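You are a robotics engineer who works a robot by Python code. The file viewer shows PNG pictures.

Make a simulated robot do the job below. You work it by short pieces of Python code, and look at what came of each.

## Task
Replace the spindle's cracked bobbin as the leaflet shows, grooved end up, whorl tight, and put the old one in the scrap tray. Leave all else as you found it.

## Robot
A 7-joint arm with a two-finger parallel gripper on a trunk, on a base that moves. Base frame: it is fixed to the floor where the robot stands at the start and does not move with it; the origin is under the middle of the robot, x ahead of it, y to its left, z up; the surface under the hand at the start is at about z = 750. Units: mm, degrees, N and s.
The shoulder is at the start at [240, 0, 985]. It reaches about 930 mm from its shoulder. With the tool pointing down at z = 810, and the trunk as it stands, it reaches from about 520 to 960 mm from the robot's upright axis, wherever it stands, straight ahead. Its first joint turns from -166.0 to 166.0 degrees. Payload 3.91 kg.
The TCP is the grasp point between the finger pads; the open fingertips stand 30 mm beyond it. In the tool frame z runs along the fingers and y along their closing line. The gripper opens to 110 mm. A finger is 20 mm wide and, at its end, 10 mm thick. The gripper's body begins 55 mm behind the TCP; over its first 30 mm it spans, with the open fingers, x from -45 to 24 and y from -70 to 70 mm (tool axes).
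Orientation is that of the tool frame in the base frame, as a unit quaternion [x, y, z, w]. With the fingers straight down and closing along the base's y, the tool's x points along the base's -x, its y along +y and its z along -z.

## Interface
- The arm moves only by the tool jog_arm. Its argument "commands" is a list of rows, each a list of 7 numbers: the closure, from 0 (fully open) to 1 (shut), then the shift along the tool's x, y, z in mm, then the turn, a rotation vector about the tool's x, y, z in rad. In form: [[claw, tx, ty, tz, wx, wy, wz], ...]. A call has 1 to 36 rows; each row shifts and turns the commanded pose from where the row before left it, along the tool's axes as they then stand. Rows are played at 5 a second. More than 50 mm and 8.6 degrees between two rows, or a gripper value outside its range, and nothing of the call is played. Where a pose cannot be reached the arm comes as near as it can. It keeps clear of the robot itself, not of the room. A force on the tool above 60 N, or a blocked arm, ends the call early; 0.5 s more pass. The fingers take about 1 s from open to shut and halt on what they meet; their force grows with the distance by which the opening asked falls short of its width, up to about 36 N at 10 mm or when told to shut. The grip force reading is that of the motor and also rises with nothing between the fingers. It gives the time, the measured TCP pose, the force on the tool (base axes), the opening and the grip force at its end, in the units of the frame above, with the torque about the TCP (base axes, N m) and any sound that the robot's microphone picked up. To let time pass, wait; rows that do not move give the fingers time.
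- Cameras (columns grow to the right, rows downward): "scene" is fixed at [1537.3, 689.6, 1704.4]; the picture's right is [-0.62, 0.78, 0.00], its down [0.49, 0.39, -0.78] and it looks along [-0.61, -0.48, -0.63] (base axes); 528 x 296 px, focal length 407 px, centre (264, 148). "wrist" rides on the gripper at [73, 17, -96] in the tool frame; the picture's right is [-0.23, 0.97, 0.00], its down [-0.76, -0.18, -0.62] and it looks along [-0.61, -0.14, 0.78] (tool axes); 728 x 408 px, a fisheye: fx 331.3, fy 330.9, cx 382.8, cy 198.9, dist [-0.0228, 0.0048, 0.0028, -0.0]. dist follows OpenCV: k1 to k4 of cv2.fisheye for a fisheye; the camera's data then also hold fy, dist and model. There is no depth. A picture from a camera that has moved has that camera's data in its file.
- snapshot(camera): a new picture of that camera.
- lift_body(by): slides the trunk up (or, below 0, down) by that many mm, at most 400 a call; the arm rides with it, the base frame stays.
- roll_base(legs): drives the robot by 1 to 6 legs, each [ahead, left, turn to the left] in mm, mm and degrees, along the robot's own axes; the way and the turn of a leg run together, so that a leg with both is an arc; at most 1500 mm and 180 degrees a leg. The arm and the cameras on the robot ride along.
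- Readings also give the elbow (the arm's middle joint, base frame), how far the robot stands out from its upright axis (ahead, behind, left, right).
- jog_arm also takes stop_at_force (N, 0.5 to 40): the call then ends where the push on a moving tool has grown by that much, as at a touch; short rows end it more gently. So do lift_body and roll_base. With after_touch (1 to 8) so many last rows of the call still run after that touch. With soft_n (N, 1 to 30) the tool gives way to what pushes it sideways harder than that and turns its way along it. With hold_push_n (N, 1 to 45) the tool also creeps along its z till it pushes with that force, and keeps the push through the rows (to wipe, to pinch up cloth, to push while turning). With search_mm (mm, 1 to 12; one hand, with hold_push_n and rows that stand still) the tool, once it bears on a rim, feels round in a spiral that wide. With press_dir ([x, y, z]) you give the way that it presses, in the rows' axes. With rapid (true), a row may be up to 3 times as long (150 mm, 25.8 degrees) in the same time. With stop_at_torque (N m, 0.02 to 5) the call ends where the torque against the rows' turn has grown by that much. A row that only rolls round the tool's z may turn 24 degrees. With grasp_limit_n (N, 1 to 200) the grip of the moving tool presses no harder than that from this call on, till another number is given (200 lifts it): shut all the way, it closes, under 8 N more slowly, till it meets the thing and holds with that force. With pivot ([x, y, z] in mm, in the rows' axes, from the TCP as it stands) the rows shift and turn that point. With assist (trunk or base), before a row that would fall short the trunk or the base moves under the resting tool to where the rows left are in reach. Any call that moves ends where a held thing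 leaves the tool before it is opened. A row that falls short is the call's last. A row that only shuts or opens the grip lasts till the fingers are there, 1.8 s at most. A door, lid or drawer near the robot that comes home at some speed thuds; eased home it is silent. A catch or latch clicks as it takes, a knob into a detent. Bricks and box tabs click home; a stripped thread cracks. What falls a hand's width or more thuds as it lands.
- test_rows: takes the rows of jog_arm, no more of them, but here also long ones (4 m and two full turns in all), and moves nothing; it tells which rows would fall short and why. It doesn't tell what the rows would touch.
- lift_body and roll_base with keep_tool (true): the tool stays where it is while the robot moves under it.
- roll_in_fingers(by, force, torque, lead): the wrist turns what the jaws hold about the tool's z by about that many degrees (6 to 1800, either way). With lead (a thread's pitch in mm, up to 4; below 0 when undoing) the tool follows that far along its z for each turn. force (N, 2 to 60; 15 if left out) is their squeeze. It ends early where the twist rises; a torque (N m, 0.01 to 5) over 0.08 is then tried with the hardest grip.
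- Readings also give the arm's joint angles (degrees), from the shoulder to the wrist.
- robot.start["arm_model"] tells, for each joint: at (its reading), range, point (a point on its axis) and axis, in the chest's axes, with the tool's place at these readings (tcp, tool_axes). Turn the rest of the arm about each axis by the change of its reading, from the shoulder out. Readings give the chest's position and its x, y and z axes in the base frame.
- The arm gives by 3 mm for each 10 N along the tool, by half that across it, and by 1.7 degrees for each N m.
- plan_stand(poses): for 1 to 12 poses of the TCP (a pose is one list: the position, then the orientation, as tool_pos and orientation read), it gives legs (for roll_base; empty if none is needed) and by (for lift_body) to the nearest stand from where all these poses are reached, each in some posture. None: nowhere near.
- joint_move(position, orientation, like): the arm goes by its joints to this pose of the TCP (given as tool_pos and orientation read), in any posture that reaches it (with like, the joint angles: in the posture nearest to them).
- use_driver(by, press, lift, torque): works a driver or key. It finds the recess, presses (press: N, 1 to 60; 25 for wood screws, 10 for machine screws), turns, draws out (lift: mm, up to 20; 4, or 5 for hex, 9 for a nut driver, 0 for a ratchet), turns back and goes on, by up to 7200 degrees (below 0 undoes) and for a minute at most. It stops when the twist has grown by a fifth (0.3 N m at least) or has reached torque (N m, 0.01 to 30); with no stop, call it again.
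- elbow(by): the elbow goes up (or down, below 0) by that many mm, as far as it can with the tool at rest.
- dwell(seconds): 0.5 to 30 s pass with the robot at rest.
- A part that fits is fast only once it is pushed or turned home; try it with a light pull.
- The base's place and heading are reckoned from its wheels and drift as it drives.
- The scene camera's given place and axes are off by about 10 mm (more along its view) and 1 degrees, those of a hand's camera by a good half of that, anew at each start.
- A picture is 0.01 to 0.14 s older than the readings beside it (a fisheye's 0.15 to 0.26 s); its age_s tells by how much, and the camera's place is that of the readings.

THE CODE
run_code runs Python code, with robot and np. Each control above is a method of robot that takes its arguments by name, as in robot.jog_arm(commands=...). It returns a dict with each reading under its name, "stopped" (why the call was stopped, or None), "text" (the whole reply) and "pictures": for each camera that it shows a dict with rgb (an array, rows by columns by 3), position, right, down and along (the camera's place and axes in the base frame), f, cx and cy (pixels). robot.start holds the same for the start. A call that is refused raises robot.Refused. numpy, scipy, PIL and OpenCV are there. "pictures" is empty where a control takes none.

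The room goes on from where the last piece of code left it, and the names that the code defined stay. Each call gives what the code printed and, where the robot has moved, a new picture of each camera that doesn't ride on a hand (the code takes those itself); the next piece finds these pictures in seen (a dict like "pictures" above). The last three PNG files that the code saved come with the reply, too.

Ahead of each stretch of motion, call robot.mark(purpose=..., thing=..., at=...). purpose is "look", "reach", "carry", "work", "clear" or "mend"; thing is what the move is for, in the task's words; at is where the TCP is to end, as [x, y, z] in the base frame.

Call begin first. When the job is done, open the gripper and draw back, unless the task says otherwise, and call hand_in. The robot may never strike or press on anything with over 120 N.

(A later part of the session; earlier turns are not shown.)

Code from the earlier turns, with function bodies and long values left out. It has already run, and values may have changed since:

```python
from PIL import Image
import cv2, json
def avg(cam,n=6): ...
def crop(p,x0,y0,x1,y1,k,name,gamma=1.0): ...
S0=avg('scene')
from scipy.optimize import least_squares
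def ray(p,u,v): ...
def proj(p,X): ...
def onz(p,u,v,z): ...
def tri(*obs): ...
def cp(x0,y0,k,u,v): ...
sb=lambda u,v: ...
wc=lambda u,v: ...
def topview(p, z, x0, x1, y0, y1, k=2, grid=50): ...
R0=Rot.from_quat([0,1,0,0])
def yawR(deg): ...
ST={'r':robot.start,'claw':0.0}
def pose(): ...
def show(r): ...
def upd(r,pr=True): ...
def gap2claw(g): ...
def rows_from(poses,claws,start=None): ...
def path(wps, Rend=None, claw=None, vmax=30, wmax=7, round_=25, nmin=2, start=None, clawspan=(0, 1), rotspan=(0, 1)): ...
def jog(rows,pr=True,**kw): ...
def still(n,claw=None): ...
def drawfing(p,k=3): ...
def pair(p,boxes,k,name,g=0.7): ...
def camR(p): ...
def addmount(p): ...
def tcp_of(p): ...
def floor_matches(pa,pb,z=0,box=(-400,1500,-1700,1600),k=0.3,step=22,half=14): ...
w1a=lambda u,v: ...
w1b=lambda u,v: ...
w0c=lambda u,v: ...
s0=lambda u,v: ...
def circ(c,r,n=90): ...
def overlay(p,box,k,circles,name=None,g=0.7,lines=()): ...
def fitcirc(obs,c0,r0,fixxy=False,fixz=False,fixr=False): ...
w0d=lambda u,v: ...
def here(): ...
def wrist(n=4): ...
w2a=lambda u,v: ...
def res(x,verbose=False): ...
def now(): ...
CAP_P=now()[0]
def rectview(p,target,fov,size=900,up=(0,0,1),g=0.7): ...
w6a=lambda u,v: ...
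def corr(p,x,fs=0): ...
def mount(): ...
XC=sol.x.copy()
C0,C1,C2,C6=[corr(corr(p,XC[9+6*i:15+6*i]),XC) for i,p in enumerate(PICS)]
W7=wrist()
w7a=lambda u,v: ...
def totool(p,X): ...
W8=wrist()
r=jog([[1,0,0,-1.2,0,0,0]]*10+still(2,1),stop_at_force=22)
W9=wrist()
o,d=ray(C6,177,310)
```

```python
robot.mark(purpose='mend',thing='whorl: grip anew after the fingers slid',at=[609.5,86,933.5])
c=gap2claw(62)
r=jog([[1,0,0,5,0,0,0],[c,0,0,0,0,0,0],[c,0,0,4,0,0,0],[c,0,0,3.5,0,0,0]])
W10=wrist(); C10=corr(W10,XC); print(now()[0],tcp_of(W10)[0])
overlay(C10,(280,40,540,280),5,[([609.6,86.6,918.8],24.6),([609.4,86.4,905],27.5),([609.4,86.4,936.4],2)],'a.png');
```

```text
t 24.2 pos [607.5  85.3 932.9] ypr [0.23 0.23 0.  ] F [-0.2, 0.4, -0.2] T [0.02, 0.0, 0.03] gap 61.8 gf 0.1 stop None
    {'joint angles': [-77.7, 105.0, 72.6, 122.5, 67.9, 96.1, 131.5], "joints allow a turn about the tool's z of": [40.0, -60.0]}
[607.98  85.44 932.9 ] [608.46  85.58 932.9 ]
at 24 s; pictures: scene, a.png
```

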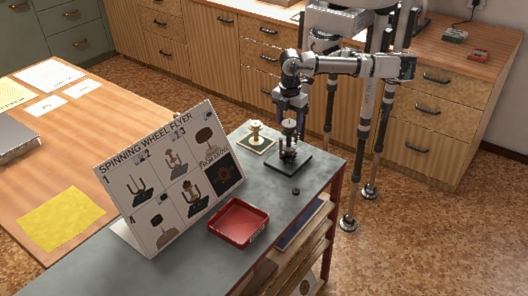

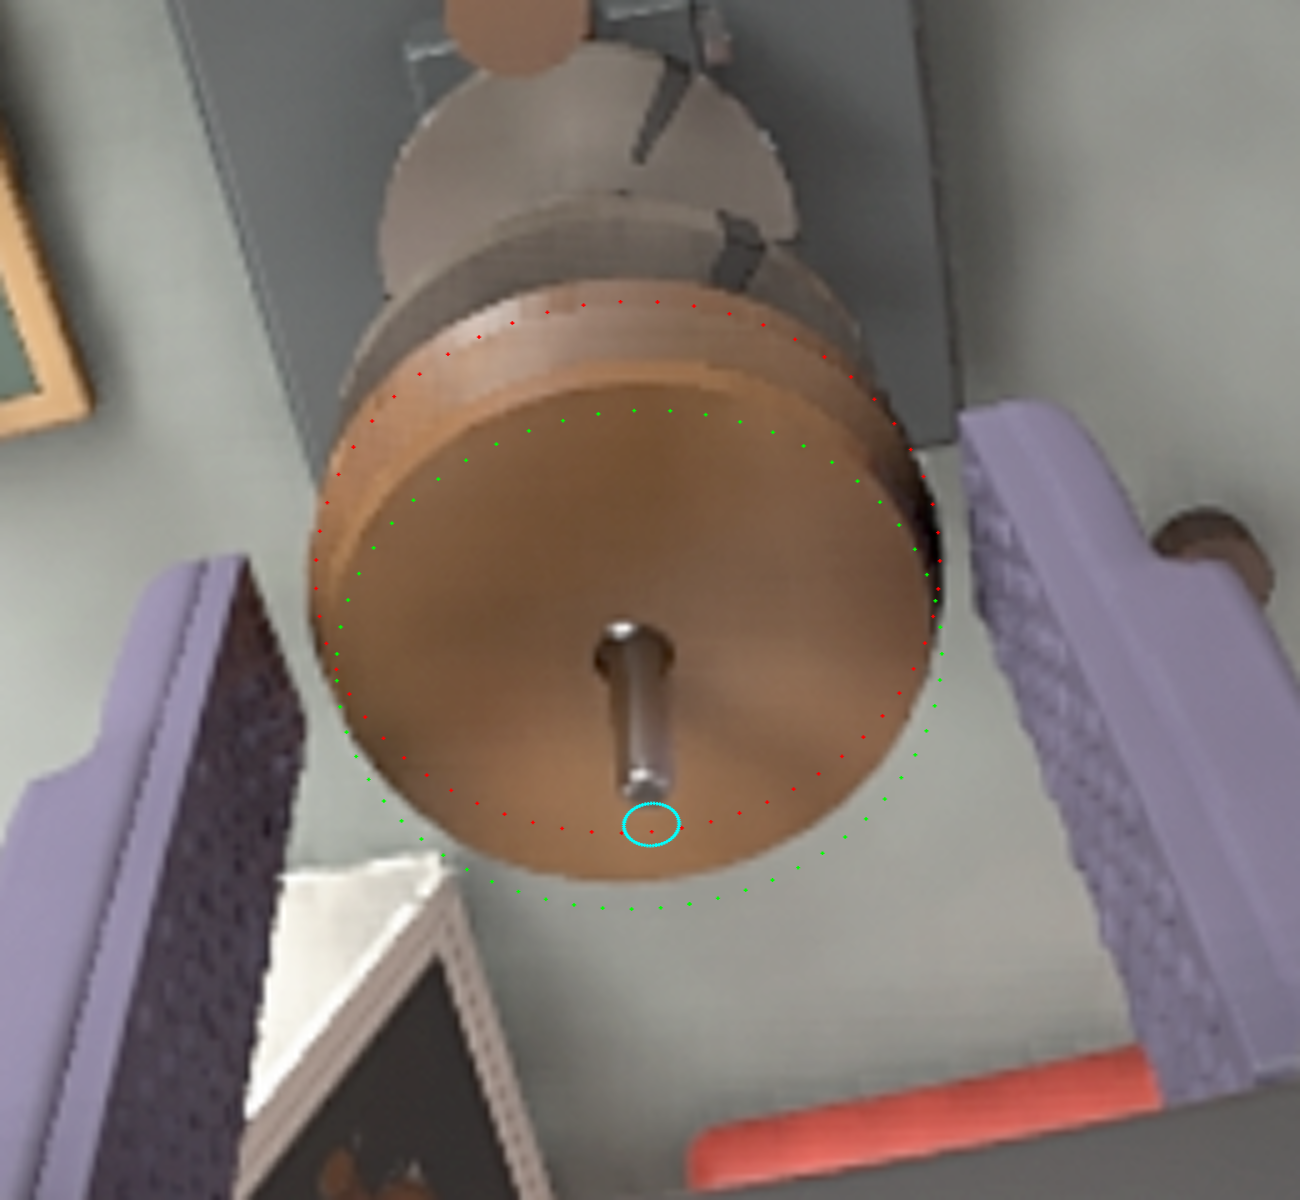

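```python
c,rr,e=fitcirc([(C10,w7a(*q)) for q in [(630,383),(335,620),(625,881),(410,800),(850,785),(430,452),(830,455)]],[609.6,86.6,918.8],24.55,fixr=True); print(c,e,totool(W10,c))
print(totool(W10,onz(C10,*w7a(634,656),c[2])))
robot.mark(purpose='work',thing='whorl: unscrew it',at=[609.5,86,933.5])
r=jog([[1,0.3,0.4,0,0,0,0]]+still(4,1))
r=jog([[1,0,0,0,0,0,-np.radians(2.5)]]*12+still(2,1),stop_at_torque=0.35); print(r['text'])
W11=wrist(); crop(W11,280,0,540,280,4,'b.png',0.7);
```

```text
[609.5   85.79 914.57] 0.29 [-1.09  0.18 18.33]
[-1.16  0.61 18.34]
t 25.8 pos [607.5  85.4 932.8] ypr [0.23 0.23 0.  ] F [0.0, 0.7, -0.5] T [-0.04, 0.0, -0.01] gap 53.6 gf 35.7 stop None
    {'mean force': [-0.08, 0.3, 0.38], 'joint angles': [-77.7, 105.0, 72.7, 122.5, 67.9, 96.1, 131.5], "joints allow a turn about the tool's z of": [40.0, -60.0]}
t 29.5 pos [607.7  85.  932.9] ypr [30.13  0.11  0.03] F [2.2, -2.7, 0.7] T [0.02, 0.04, -0.06] gap 53.6 gf 36.1 stop None
    {'mean force': [2.34, -3.52, -0.04], 'joint angles': [-79.0, 109.1, 74.6, 122.4, 65.6, 92.2, 103.4], "joints allow a turn about the tool's z of": [70.0, -30.0]}
clock: 29.5
tool_pos: [607.7, 85.0, 932.9]
orientation: [-0.26, 0.966, 0.0, -0.001]
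contact_force: [2.2, -2.7, 0.7]
mean force: [2.34, -3.52, -0.04]
torque: [0.02, 0.04, -0.06]
finger_gap: 53.6
finger_force: 36.1
joint angles: [-79.0, 109.1, 74.6, 122.4, 65.6, 92.2, 103.4]
elbow: [335.7, 326.9, 1110.3]
joints allow a turn about the tool's z of: [70.0, -30.0]
trunk travel left (down, up): [-499.0, 183.0]
robot x, y, heading: [-3.7, -1.8, 0.2]
stands out: [660.0, 340.0, 400.0, 340.0]
chest position: [140.5, 1.7, 985.2]
chest axes: [[1.0, -0.0001, -0.0002], [0.0001, 1.0, 0.0002], [0.0002, -0.0002, 1.0]]
at 30 s; pictures: scene, b.png
```

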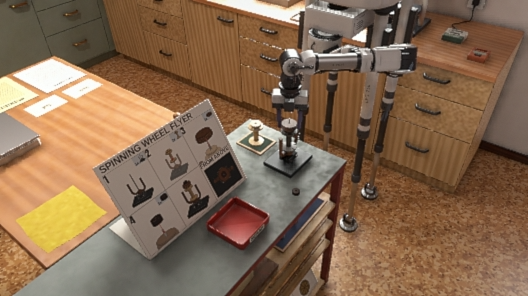

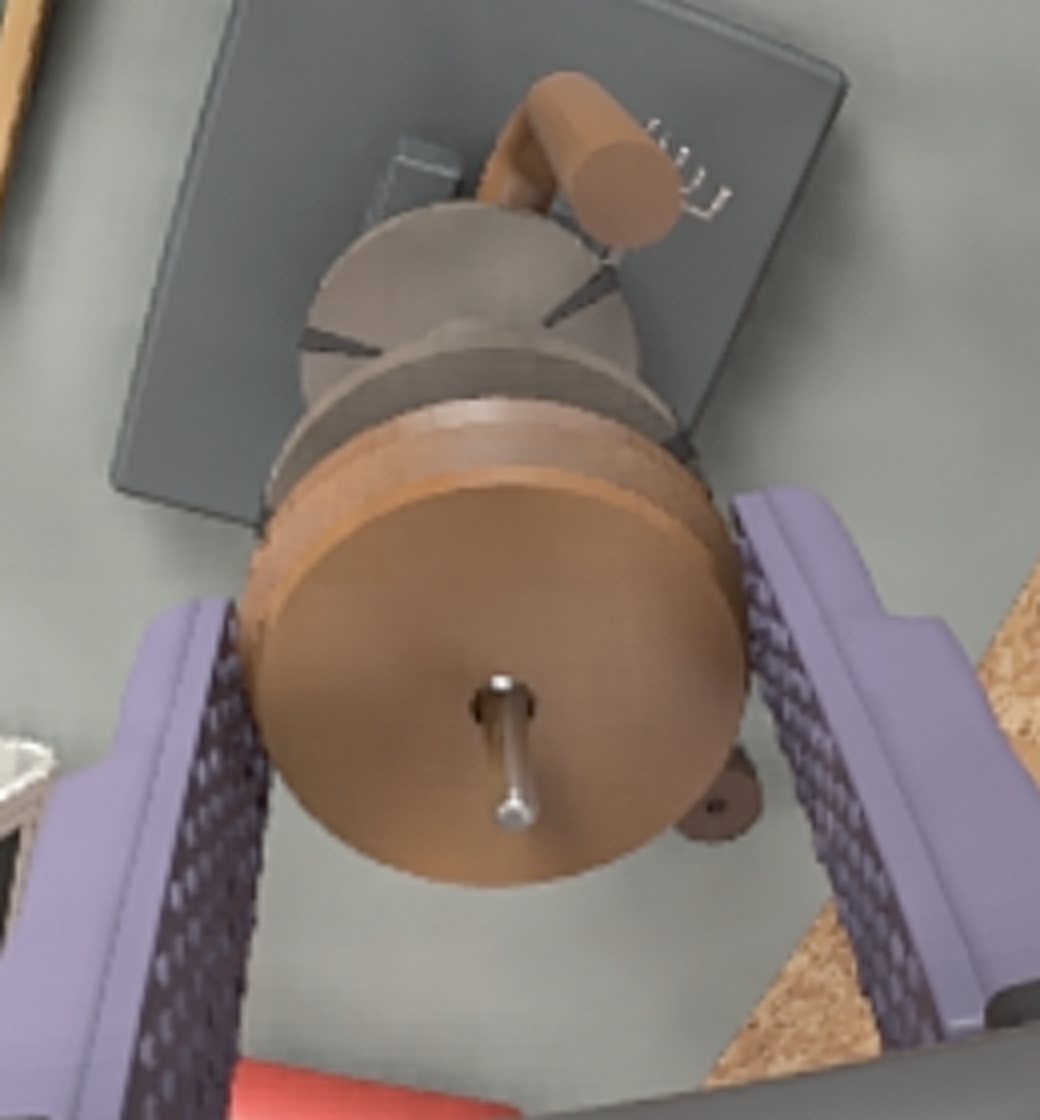

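```python
from scipy.ndimage import map_coordinates, gaussian_filter
def toolcam(p):
    # calibrated camera expressed in a frame with the TCP at the origin and R0 axes undone (x,y,z as base at yaw 0)
    c=corr(p,XC); t,Rr=tcp_of(p); M=R0*Rr.inv(); q=dict(c)
    q['position']=M.apply(c['position']-t)
    for k in ('right','down','along'): q[k]=M.apply(c[k])
    return q
def edgefit(p,c0,r0,arcs=((0,360),),fixr=True,fixz=False,w=1.2,iters=3,sign=0,step=4):
    im=gaussian_filter(p['rgb'].astype(float),(0.5,0.5,0)); c=np.array(c0,float); r=r0
    A=np.radians(np.concatenate([np.arange(a,b,step) for a,b in arcs]))
    for it in range(iters):
        obs=[]; s=np.arange(-w,w+1e-6,0.05)
        for a in A:
            d=np.array([np.cos(a),np.sin(a),0]); uv=proj(p,c+(r+s)[:,None]*d)
            if uv[:,1].min()<1: continue
            pr=np.array([map_coordinates(im[...,k],[uv[:,1],uv[:,0]],order=3,prefilter=False) for k in range(3)])
            g=np.gradient(pr,axis=1); m=np.linalg.norm(g,axis=0) if sign==0 else sign*g.sum(0); i=m.argmax()
            if 0<i<len(s)-1: obs.append(uv[i])
        def un(x): return np.array([x[0],x[1],c0[2] if fixz else x[2]]),(r0 if fixr else x[3])
        def f(x):
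            cc,rr=un(x); return np.array([np.linalg.norm((onz(p,u,v,cc[2])-cc)[:2])-rr for u,v in obs]+list(1e-4*(x-np.r_[c0,r0])))
        so=least_squares(f,np.r_[c,r],loss='soft_l1',f_scale=0.1); c,r=un(so.x); w=max(0.7,w*0.6)
    return c,round(float(r),2),round(float(np.median(np.abs(so.fun[:len(obs)]))),3),len(obs)
for n,p,h,tp in (('W7',W7,w7a(626,631),w7a(634,760)),('W8',W8,cp(280,0,4,501,693),cp(280,0,4,510,802)),('W10',W10,w7a(634,656),w7a(646,786)),('W11',W11,cp(280,0,4,503,707),cp(280,0,4,513,814))):
    T=toolcam(p); z=918.8-p['tcp'][0][2]; c0=onz(T,*h,z)
    print(n,c0,onz(T,*tp,z+17.6),edgefit(T,c0,24.6,arcs=((-60,60),(120,240))))
S1=avg('scene',4)
Image.fromarray(np.hstack([cv2.resize(s['rgb'][130:184,255:320],None,fx=10,fy=10,interpolation=cv2.INTER_CUBIC) for s in (S0,S1)])).save('a.png')
```

```text
W7 [ -2.38   0.55 -16.9 ] [-2.95  0.43  0.7 ] (array([ -2.69,   0.49, -16.25]), 24.6, 0.094, 59)
W8 [ -0.33   0.09 -14.9 ] [-0.62  0.16  2.7 ] (array([ -1.09,   0.14, -13.45]), 24.6, 0.056, 60)
W10 [ -1.74   0.95 -14.1 ] [-2.65  1.1   3.5 ] (array([ -0.11,   0.67, -16.31]), 24.6, 0.054, 59)
W11 [  0.85   0.04 -14.1 ] [0.16 0.26 3.5 ] (array([  0.24,   0.1 , -13.33]), 24.6, 0.099, 58)
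at 30 s; pictures: a.png
```

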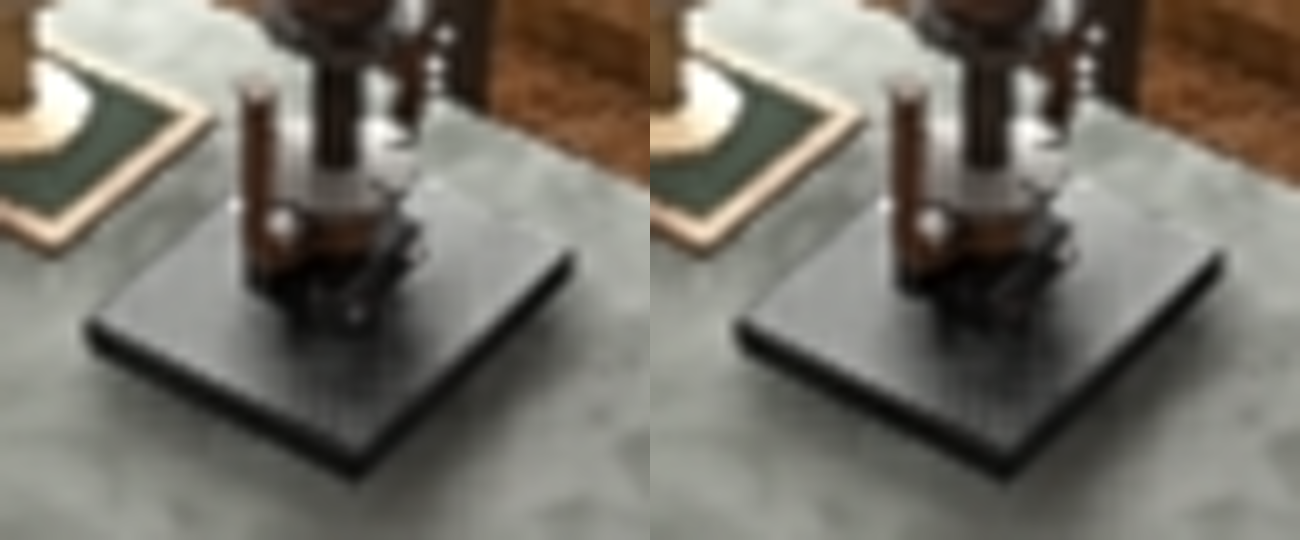

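```python
robot.mark(purpose='work',thing='whorl: unscrew it',at=[609.5,86,936])
r=upd(robot.roll_in_fingers(by=-540,force=20,torque=0.3,lead=-1.0)); print(r['text'])
W12=wrist(); crop(W12,280,0,540,280,4,'b.png',0.7);
```

```text
t 99.6 pos [609.3  87.1 934.5] ypr [39.99  0.22  0.08] F [0.7, -0.7, -0.2] T [0.03, -0.02, -0.01] gap 69.0 gf 0.1 stop None
    {'mean force': [-0.01, 0.06, 0.18], 'joint angles': [-76.5, 101.5, 70.8, 122.1, 69.6, 99.6, 90.7], 'fingers rolled': -420.0, 'strokes': 7}
clock: 99.6
tool_pos: [609.3, 87.1, 934.5]
orientation: [-0.342, 0.94, 0.0, -0.002]
contact_force: [0.7, -0.7, -0.2]
mean force: [-0.01, 0.06, 0.18]
torque: [0.03, -0.02, -0.01]
finger_gap: 69.0
finger_force: 0.1
joint angles: [-76.5, 101.5, 70.8, 122.1, 69.6, 99.6, 90.7]
elbow: [356.1, 330.8, 1064.9]
trunk travel left (down, up): [-499.0, 183.0]
robot x, y, heading: [-3.7, -1.8, 0.2]
stands out: [664.0, 340.0, 404.0, 340.0]
chest position: [140.4, 1.9, 985.2]
chest axes: [[1.0, 0.0, 0.0], [0.0, 1.0, 0.0], [0.0, 0.0, 1.0]]
fingers rolled: -420.0
strokes: 7
at 100 s; pictures: scene, b.png
```

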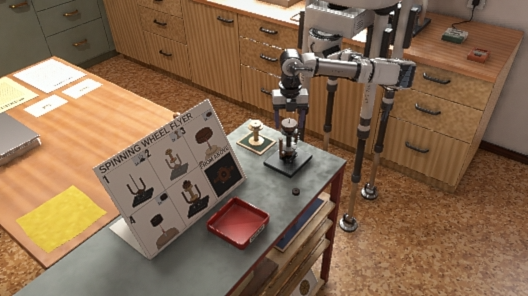

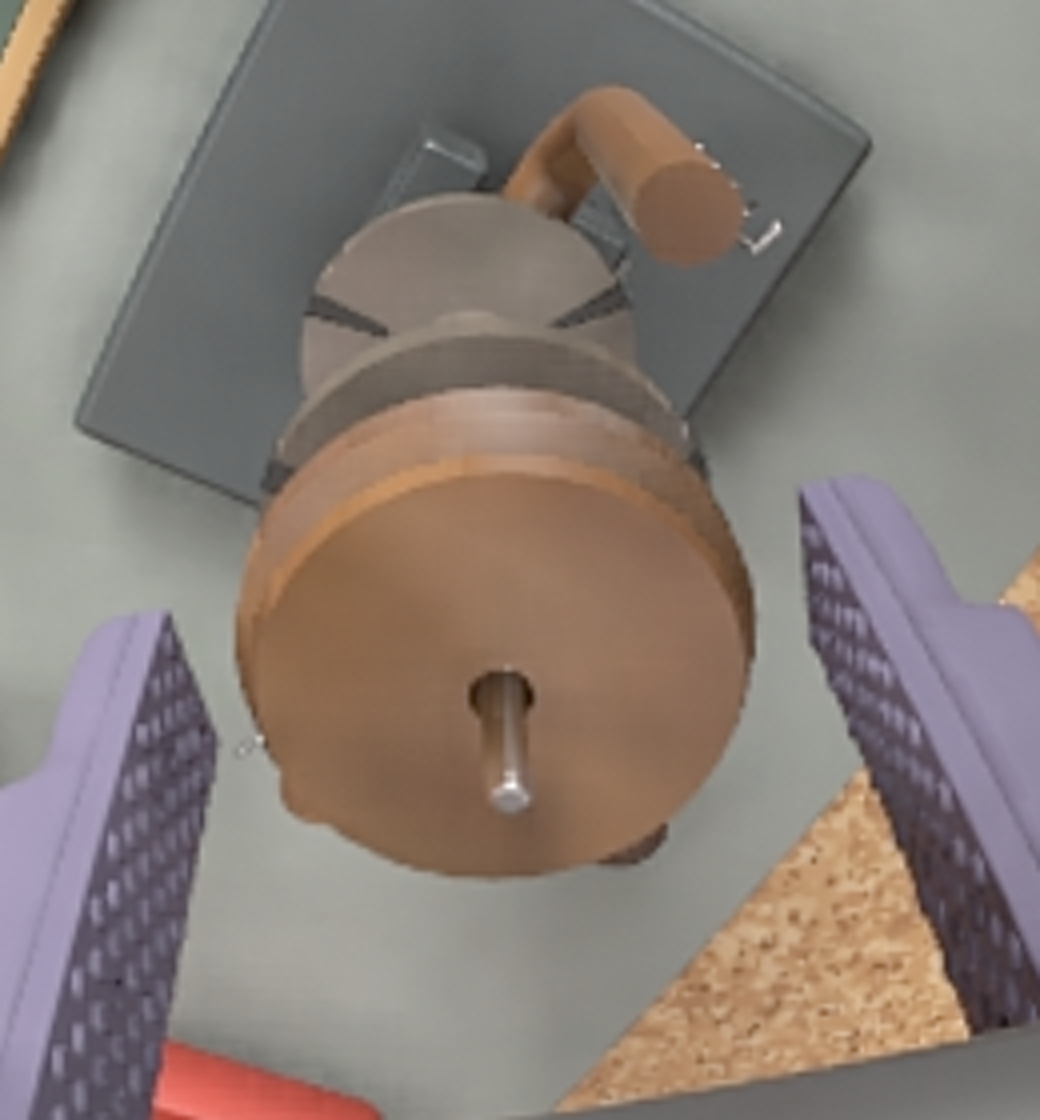

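```python
def whorl_meas(p,z0=-14.5,tip=None,pr=True):
    T=toolcam(p); c,r_,e,n=edgefit(T,[0,0,z0],24.6,arcs=((-60,60),(120,240)),w=2.0,iters=4)
    if pr: print('whorl in hand',c,e,n)
    return c
whorl_meas(W12)
T=toolcam(W12); h=onz(T,*cp(280,0,4,502,695),-13.5); print(h,[onz(T,*cp(280,0,4,510,794),z) for z in (2,3,4)])
robot.mark(purpose='work',thing='whorl: make room for the wrist to unscrew it',at=[609.5,86,934.5])
ST['claw']=gap2claw(69)
r=upd(robot.lift_body(by=160,keep_tool=True)); print(r['text'])
W13=wrist(); whorl_meas(W13); crop(W13,280,0,540,280,4,'b.png',0.7);
```

```text
whorl in hand [ -0.96   0.16 -13.29] 0.052 60
[ -1.04   0.27 -13.5 ] [array([-0.96,  0.26,  2.  ]), array([-1.78,  0.36,  3.  ]), array([-2.59,  0.46,  4.  ])]
t 102.5 pos [608.9  86.8 933.2] ypr [39.99  0.32  0.12] F [0.3, 0.0, 0.2] T [-0.03, 0.02, -0.01] gap 69.0 gf 0.1 stop None
    {'joint angles': [-77.1, 90.8, 90.9, 127.9, 89.7, 88.8, 89.3]}
clock: 102.5
tool_pos: [608.9, 86.8, 933.2]
orientation: [-0.342, 0.94, 0.0, -0.003]
contact_force: [0.3, 0.0, 0.2]
torque: [-0.03, 0.02, -0.01]
finger_gap: 69.0
finger_force: 0.1
joint angles: [-77.1, 90.8, 90.9, 127.9, 89.7, 88.8, 89.3]
elbow: [354.0, 344.4, 1146.7]
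trunk travel left (down, up): [-659.0, 23.0]
robot x, y, heading: [-3.7, -1.8, 0.2]
stands out: [664.0, 340.0, 410.0, 340.0]
chest position: [141.0, 0.6, 1141.7]
chest axes: [[1.0, 0.0, -0.0001], [0.0, 1.0, 0.0], [0.0001, 0.0, 1.0]]
whorl in hand [ -0.87   0.29 -13.03] 0.101 59
at 102 s; pictures: scene, b.png
```

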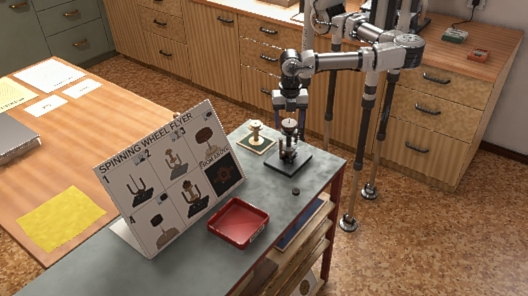

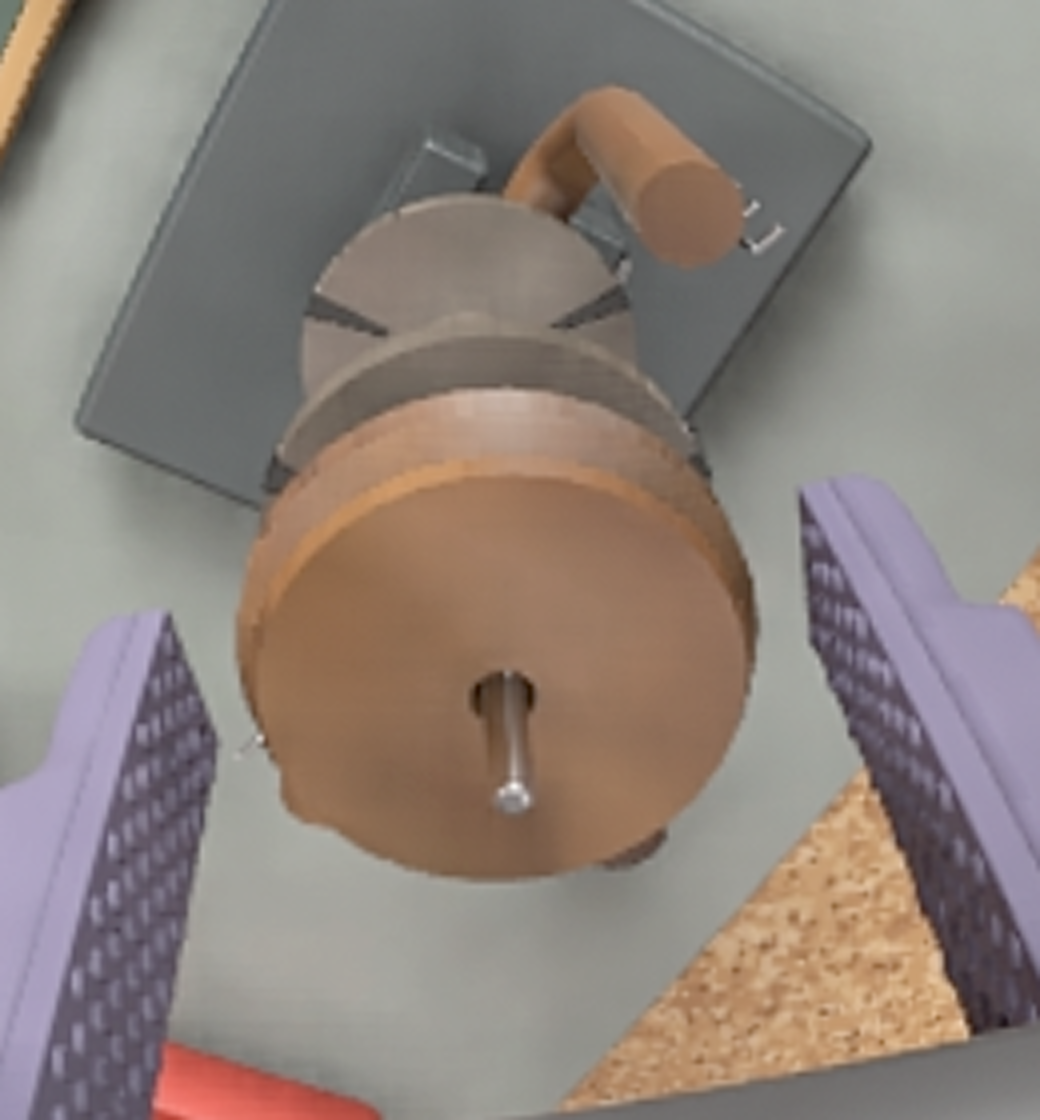

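```python
def turnrows(deg,dz,claw,mx=22):
    n=int(np.ceil(abs(deg)/mx))+1; wts=np.ones(n); wts[0]=wts[-1]=0.5; wts/=wts.sum()
    return [[claw,0,0,float(dz*w),0,0,float(np.radians(deg*w))] for w in wts]
def yaw(): 
    return (pose()[1]*R0.inv()).as_euler('ZYX',degrees=True)[0]
robot.mark(purpose='work',thing='whorl: unscrew it',at=[609.5,86,936])
rows=[[gap2claw(66),0.8,0.3,0,0,0,0],[1,0,0,0,0,0,0]]+turnrows(-235,-2.4,1)+still(3,1)
print(robot.test_rows(commands=rows)['text'])
r=jog(rows,grasp_limit_n=22,stop_at_torque=0.3); TURNED=30+420+235
W14=wrist(); whorl_meas(W14); crop(W14,280,0,540,280,4,'b.png',0.7);
```

```text
every row is in reach
t 107.2 pos [609.2  86.5 934.4] ypr [-84.81  -0.16  -0.01] F [-1.7, -0.4, -1.5] T [0.0, -0.05, 0.04] gap 52.5 gf 20.4 stop None
    {'mean force': [-0.68, -0.33, -0.74], 'joint angles': [-77.3, 91.7, 91.7, 128.1, 89.6, 87.5, -145.9], "joints allow a turn about the tool's z of": [310.0, -20.0]}
whorl in hand [ -0.62   0.14 -13.29] 0.096 59
at 107 s; pictures: scene, b.png
```

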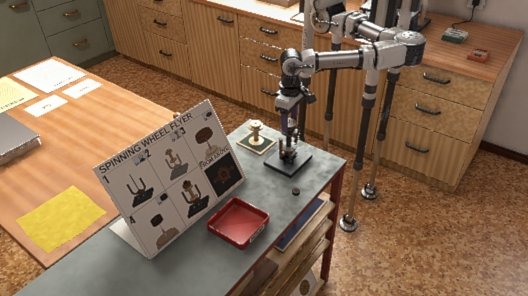

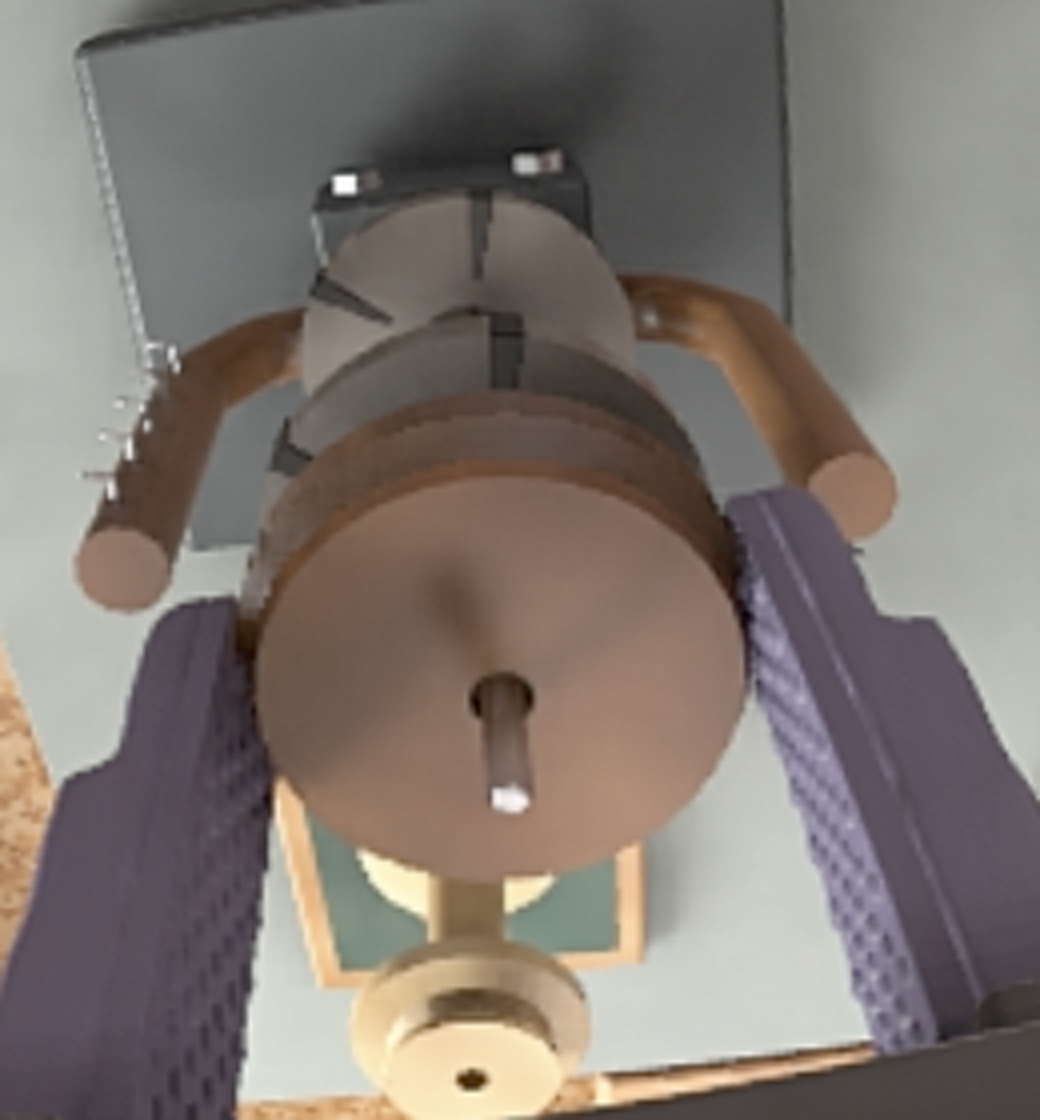

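```python
ims=[]
for p in (W8,W11,W12,W13,W14):
    c=p['rgb'][160:212,392:420]; c=(255*(c/255.)**0.7).astype(np.uint8); c=cv2.resize(c,None,fx=11,fy=11,interpolation=cv2.INTER_CUBIC)
    ims.append(c)
Image.fromarray(np.hstack(ims)).save('a.png')
for p in (W8,W11,W12,W13,W14):
    T=toolcam(p); c=whorl_meas(p,pr=False)
    f=edgefit(T,[c[0],c[1],-49],27.8,arcs=((140,220),),fixz=False,w=2.5)
    print(c,f)
```

```text
[ -1.09   0.14 -13.43] (array([  0.95,   1.73, -51.12]), 27.8, 0.196, 19)
[  0.23   0.1  -13.32] (array([-48.63,   6.09,  94.51]), 27.8, 0.0, 9)
[ -0.96   0.16 -13.29] (array([-47.68,   6.92,  94.51]), 27.8, 0.217, 2)
[ -0.87   0.29 -13.03] (array([-47.48,   0.37,  94.51]), 27.8, 0.042, 4)
[ -0.62   0.14 -13.29] (array([  9.92,  -3.82, -80.  ]), 27.8, 0.087, 17)
at 107 s; pictures: a.png
```

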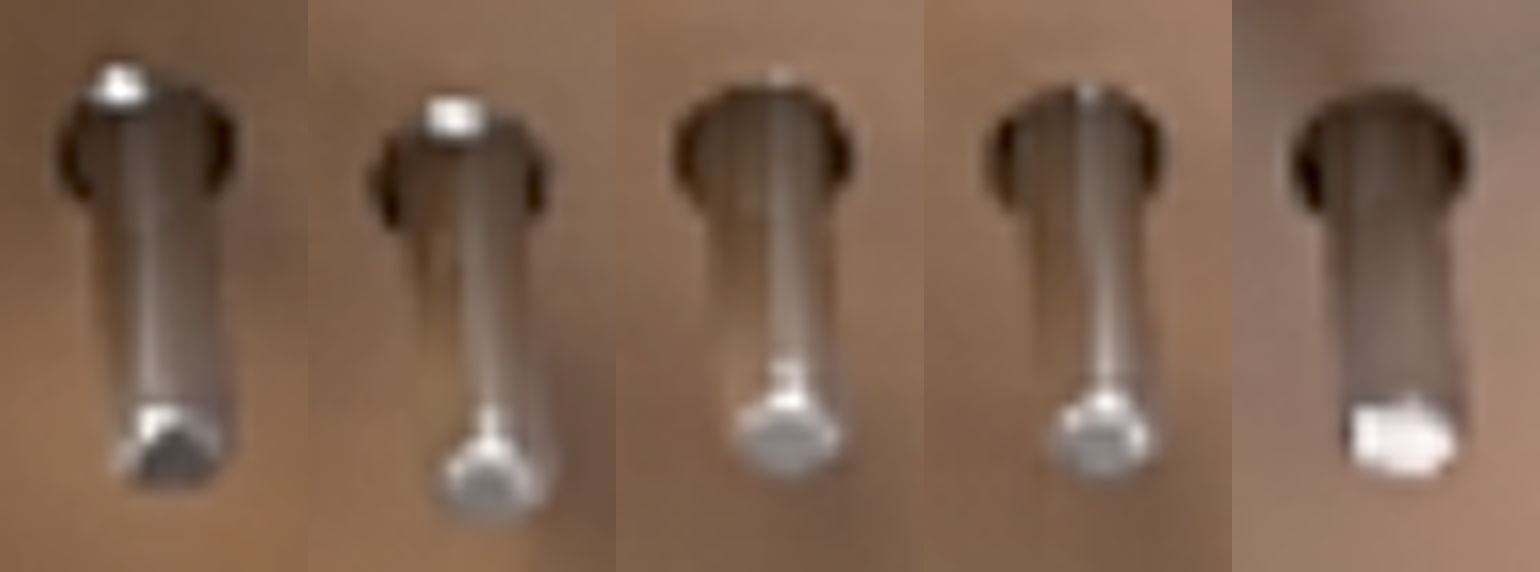

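```python
PITCH=0.8
def unscrew_stroke(back_dz,pull=4.0,deg=300):
    global TURNED
    co=gap2claw(62)
    rows=[[co,0,0,0,0,0,0]]+turnrows(deg,back_dz,co,23.5)+[[1,0,0,0,0,0,0]]+turnrows(-deg,-(pull+PITCH*deg/360),1,23.5)+still(3,1)
    r=jog(rows,pr=False,stop_at_torque=None) if False else jog(rows,pr=False)
    TURNED+=deg
    p=wrist(2); c=whorl_meas(p,pr=False)
    print('t',r['clock'],'turned',TURNED,'pos',r['tool_pos'],'F',r.get('mean force'),'T',r['torque'],'gap',r['finger_gap'],'j7',r['joint angles'][6],'whorl',c,r['stopped'],r.get('sound'))
    return r,p
r,p=unscrew_stroke(1.9); WS=[p]
r,p=unscrew_stroke(4.0); WS.append(p)
def strip(ps,name='a.png'):
    ims=[]
    for p in ps:
        c=p['rgb'][155:215,392:420]; c=(255*(c/255.)**0.7).astype(np.uint8); ims.append(cv2.resize(c,None,fx=9,fy=9,interpolation=cv2.INTER_CUBIC))
    Image.fromarray(np.hstack(ims)).save(name)
strip([W14]+WS); print(r['text'])
```

```text
t 115.2 turned 985 pos [608.8, 86.4, 938.0] F [-0.15, 3.64, -9.87] T [0.02, -0.07, -0.05] gap 52.4 j7 -146.1 whorl [ -0.36   0.13 -15.29] None None
t 123.9 turned 1285 pos [608.3, 86.1, 942.5] F [1.8, 2.4, -0.29] T [0.06, -0.02, 0.0] gap 52.4 j7 -145.8 whorl [ -0.33   0.17 -13.68] None None
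clock: 123.9
tool_pos: [608.3, 86.1, 942.5]
orientation: [0.676, 0.737, -0.001, -0.001]
contact_force: [2.4, 2.8, 0.4]
mean force: [1.8, 2.4, -0.29]
torque: [0.06, -0.02, 0.0]
finger_gap: 52.4
finger_force: 19.5
joint angles: [-77.2, 93.7, 91.3, 128.1, 87.8, 86.7, -145.8]
elbow: [352.7, 345.2, 1165.6]
joints allow a turn about the tool's z of: [310.0, -20.0]
trunk travel left (down, up): [-661.0, 22.0]
robot x, y, heading: [-3.7, -1.8, 0.2]
stands out: [666.0, 340.0, 412.0, 340.0]
chest position: [140.9, 0.0, 1145.4]
chest axes: [[1.0, 0.0, -0.0001], [0.0, 1.0, -0.0001], [0.0001, 0.0001, 1.0]]
at 124 s; pictures: scene, a.png
```

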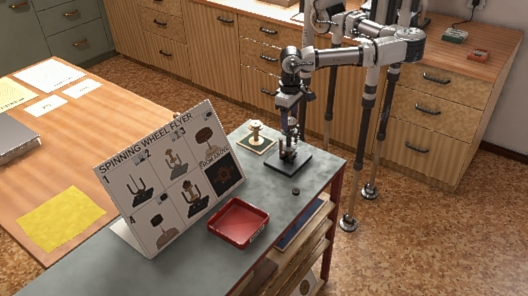

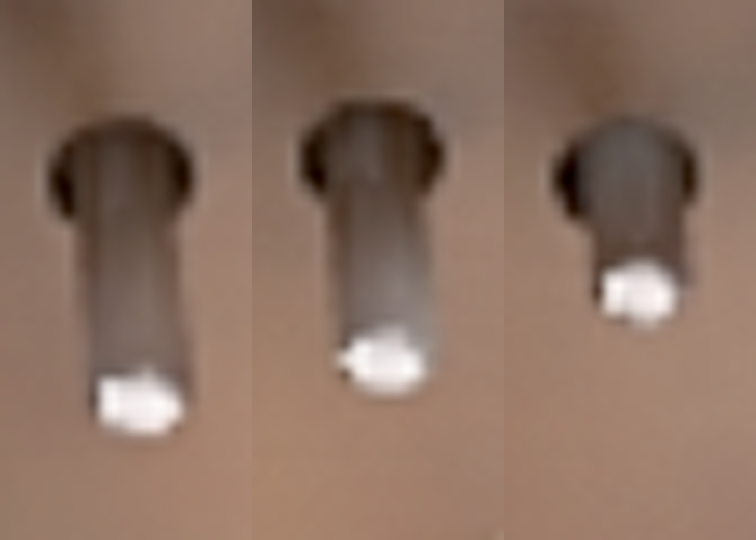

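```python
def tl(v):  # base-frame shift -> tool axes
    return [float(x) for x in pose()[1].inv().apply(v)]
WREF_ON=WS[-1]
robot.mark(purpose='work',thing='whorl: lift it off the spindle',at=[609,86.5,974])
rows=[[1]+tl([0.3,0.4,2])+[0,0,0]]+[[1,0,0,-5,0,0,0]]*6+still(1,1)
r=jog(rows,stop_at_force=8)
W15=wrist(); whorl_meas(W15); print(now()[0]); Image.fromarray(W15['rgb']).resize((1456,816),Image.LANCZOS).save('w.png')
```

```text
t 126.5 pos [608.2  86.7 973.4] ypr [-85.22  -0.16  -0.01] F [0.5, 0.1, -0.8] T [-0.01, -0.01, 0.0] gap 52.9 gf 20.4 stop None
    {'joint angles': [-77.6, 95.9, 87.0, 127.9, 83.3, 88.6, -145.2], "joints allow a turn about the tool's z of": [310.0, -30.0]}
whorl in hand [ -3.42   0.22 -11.37] 0.187 31
[608.08  85.55 974.18]
at 127 s; pictures: scene, w.png
```

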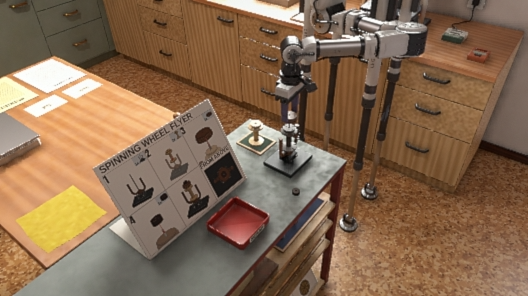

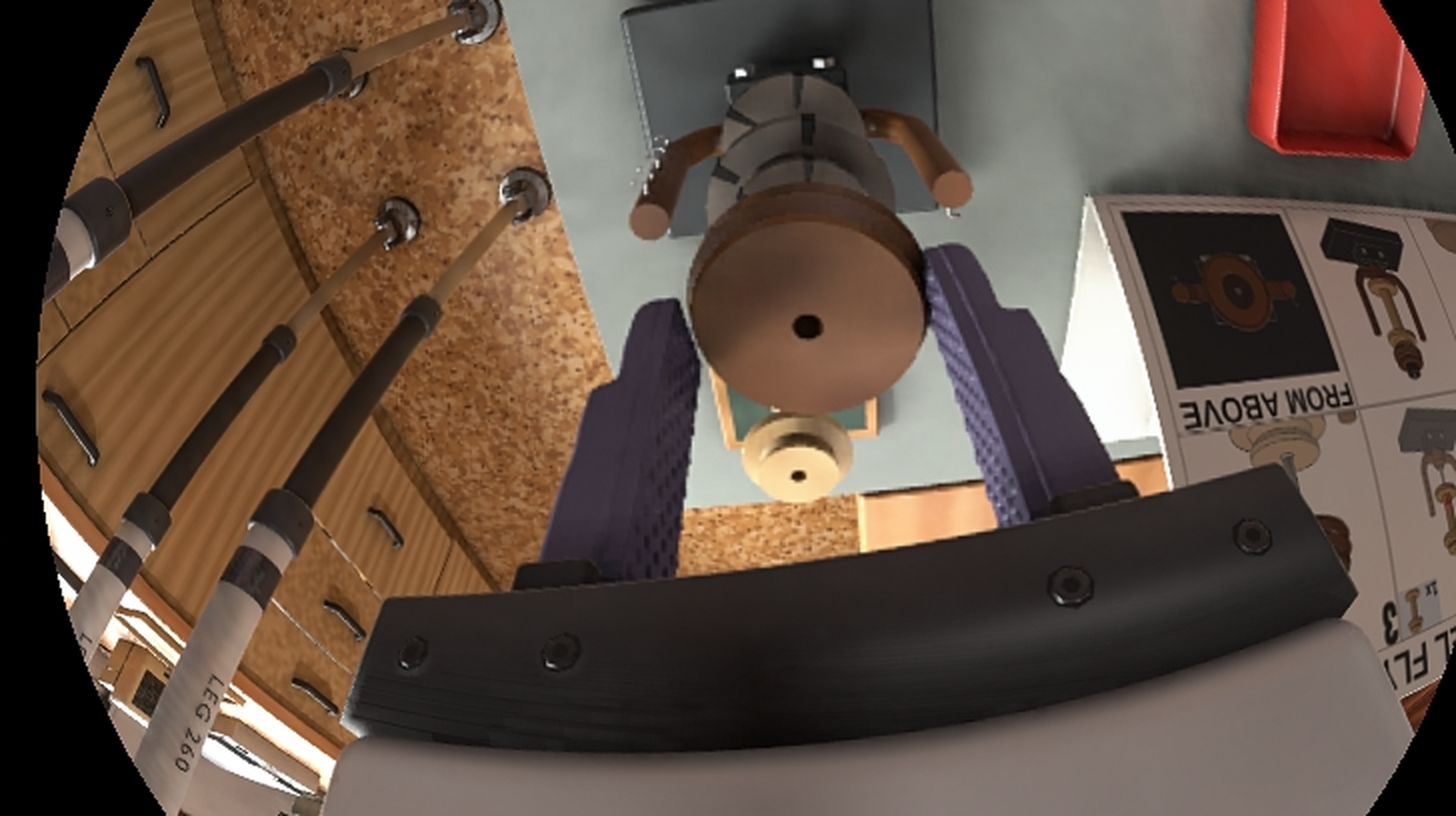

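```python
Image.fromarray(np.hstack([crop(p,330,70,490,235,5,'t.png',0.55) for p in (WREF_ON,W15)])).save('a.png')
T=toolcam(W15); print(edgefit(T,[0,0,-20],24.6,arcs=((-60,60),(120,240)),w=2.0,iters=4))
for z in (-14,-17,-20): print(onz(T,403.3,162.8,z))
import os; os.remove('t.png')
```

```text
(array([ -1.15,  -0.72, -19.83]), 24.6, 0.113, 46)
[ -5.81   0.48 -14.  ]
[ -3.87   0.23 -17.  ]
[ -1.92  -0.02 -20.  ]
at 127 s; pictures: a.png
```

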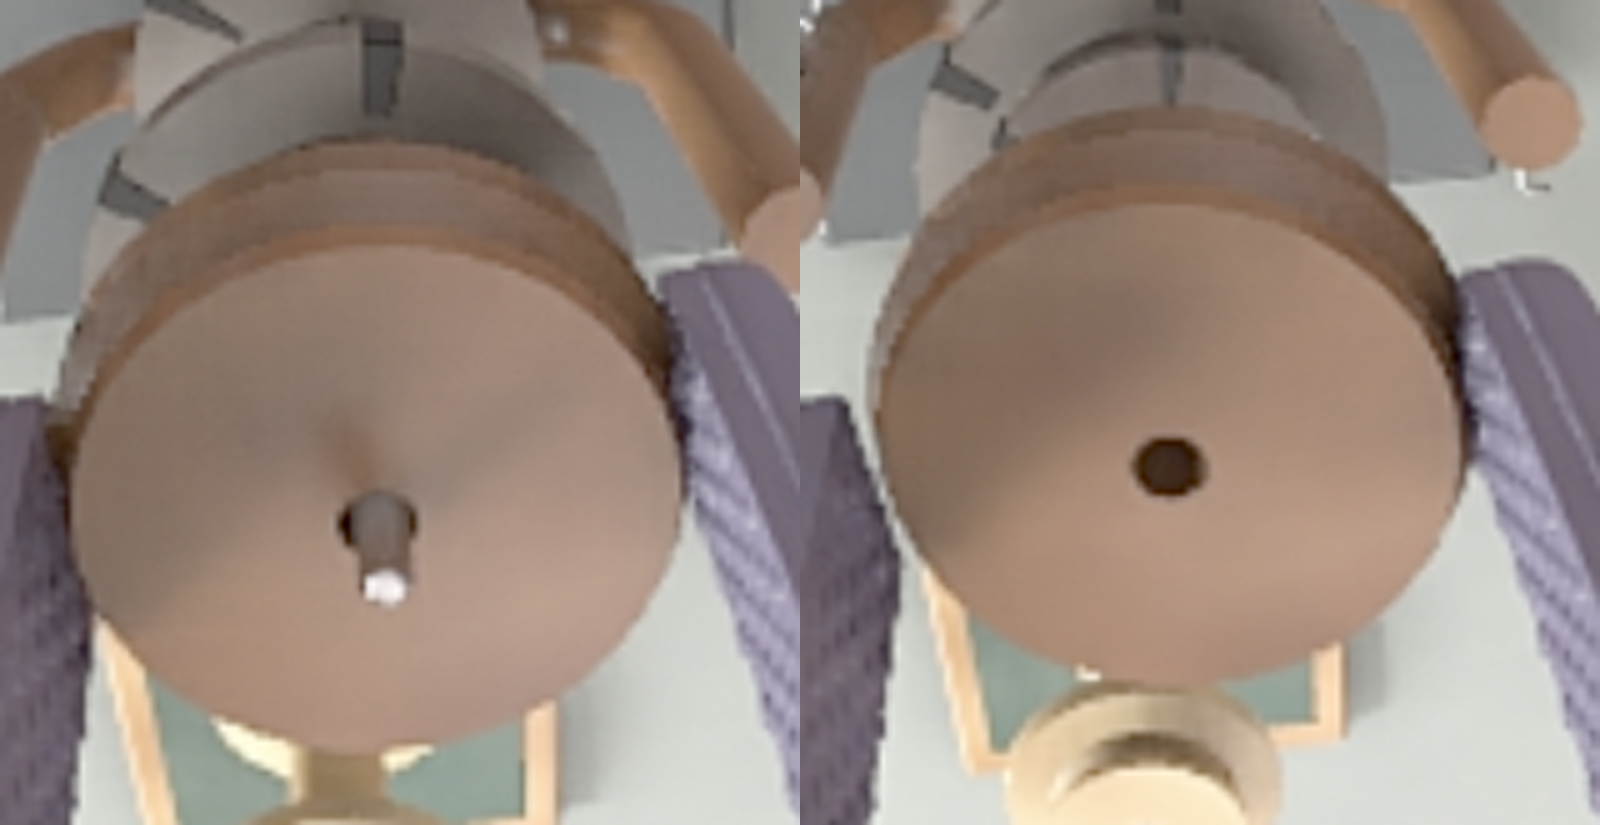

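```python
R275=yawR(275)
robot.mark(purpose='carry',thing='whorl, to the table',at=[790,160,786])
st=now()
rows=path([[st[0][0],st[0][1],1010],[790,160,960],[790,160,797]],R275,vmax=32,round_=22,start=st)
print(robot.test_rows(commands=rows)['text'],len(rows))
jog(rows)
r=jog([[1,0,0,2.5,0,0,0]]*8,stop_at_force=3); print(now()[0])
W16=wrist(); Image.fromarray(W16['rgb']).resize((1456,816),Image.LANCZOS).save('w.png')
T=toolcam(W16); print(edgefit(T,[-1,0,-20],24.6,arcs=((-60,60),(120,240)),w=2.0,iters=4))
```

```text
every row is in reach 17
t 130.2 pos [791.4 163.  795.5] ypr [-84.73   0.08   0.08] F [0.2, -0.6, -0.9] T [-0.01, 0.0, 0.0] gap 52.9 gf 21.4 stop None
    {'joint angles': [-57.6, 81.1, 101.7, 81.2, 97.2, 77.2, -120.6], "joints allow a turn about the tool's z of": [290.0, -50.0]}
t 131.4 pos [790.8 162.3 791.9] ypr [-84.73   0.08   0.08] F [-0.2, -0.5, 0.8] T [-0.05, 0.01, 0.04] gap 52.9 gf 20.8 stop stopped in row 4: the force on the tool changed by as much as was asked; the commanded pose now lies on the row's line, as far along as the tool got
    {'joint angles': [-57.5, 80.8, 102.0, 81.0, 97.5, 76.9, -120.6], "joints allow a turn about the tool's z of": [290.0, -50.0], 'stopped in row 4': "the force on the tool changed by as much as was asked; the commanded pose now lies on the row's line, as far along as the tool got"}
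[790.41 162.13 791.69]
(array([ -0.02,  -0.66, -22.28]), 24.6, 0.127, 41)
at 131 s; pictures: scene, w.png
```

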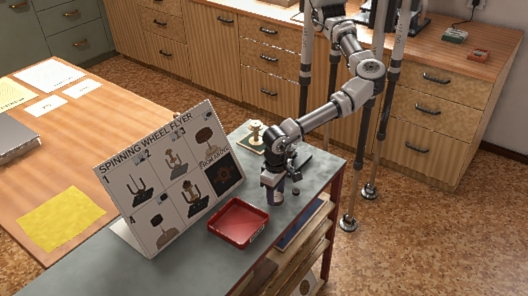

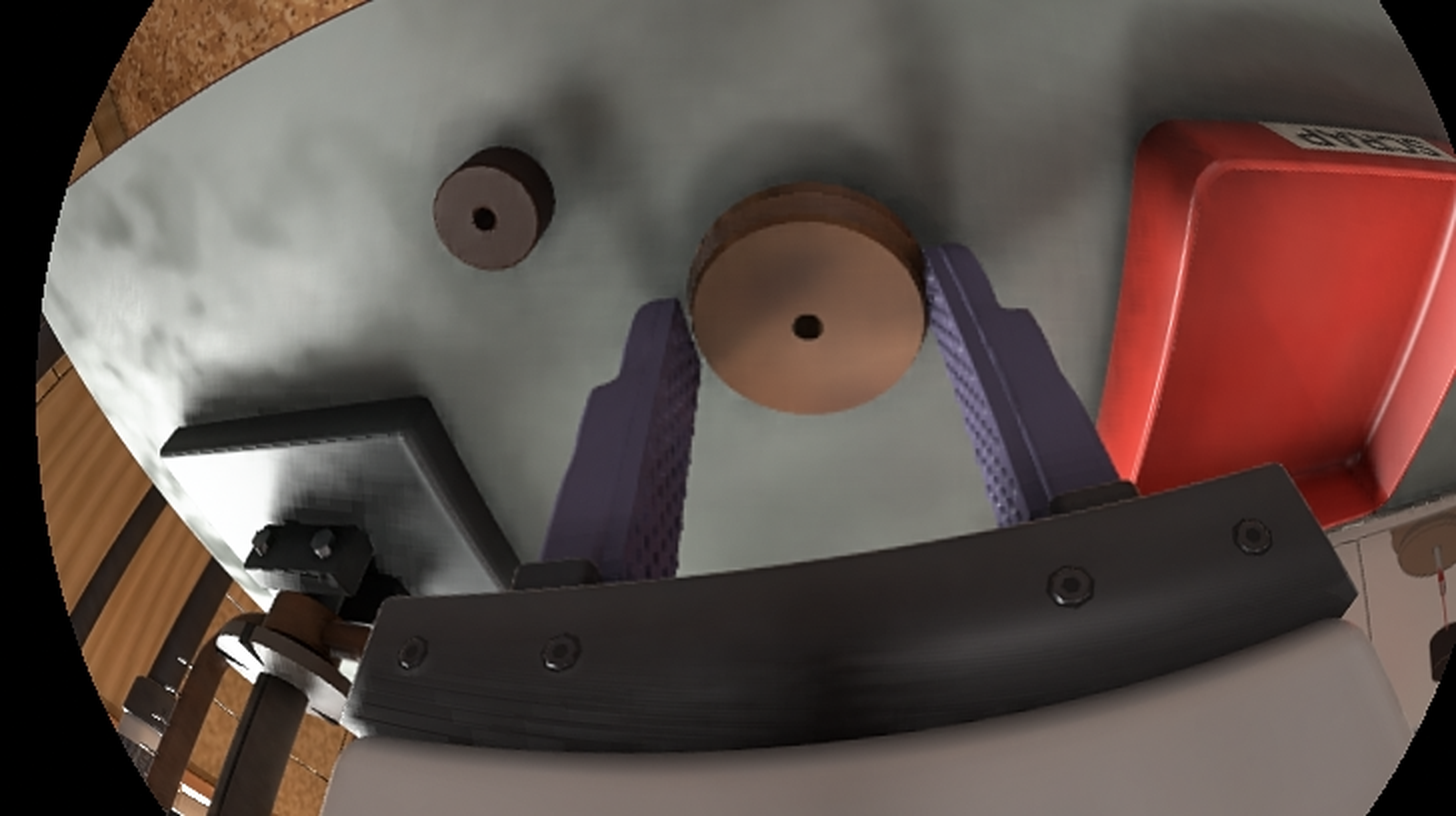

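```python
T=toolcam(W16)
overlay(T,(330,70,490,235),6,[([-0.0,-0.5,-22.3],24.6),([0,-0.5,-42.4],27),([0,-0.5,-38],27)],'a.png',0.55)
print(onz(corr(W16,XC),484/2-.25,218/2-.25,749.3+12), CAP_P)
```

```text
[724.08 195.48 761.3 ] [723.86 195.55 781.82]
at 131 s; pictures: a.png
```

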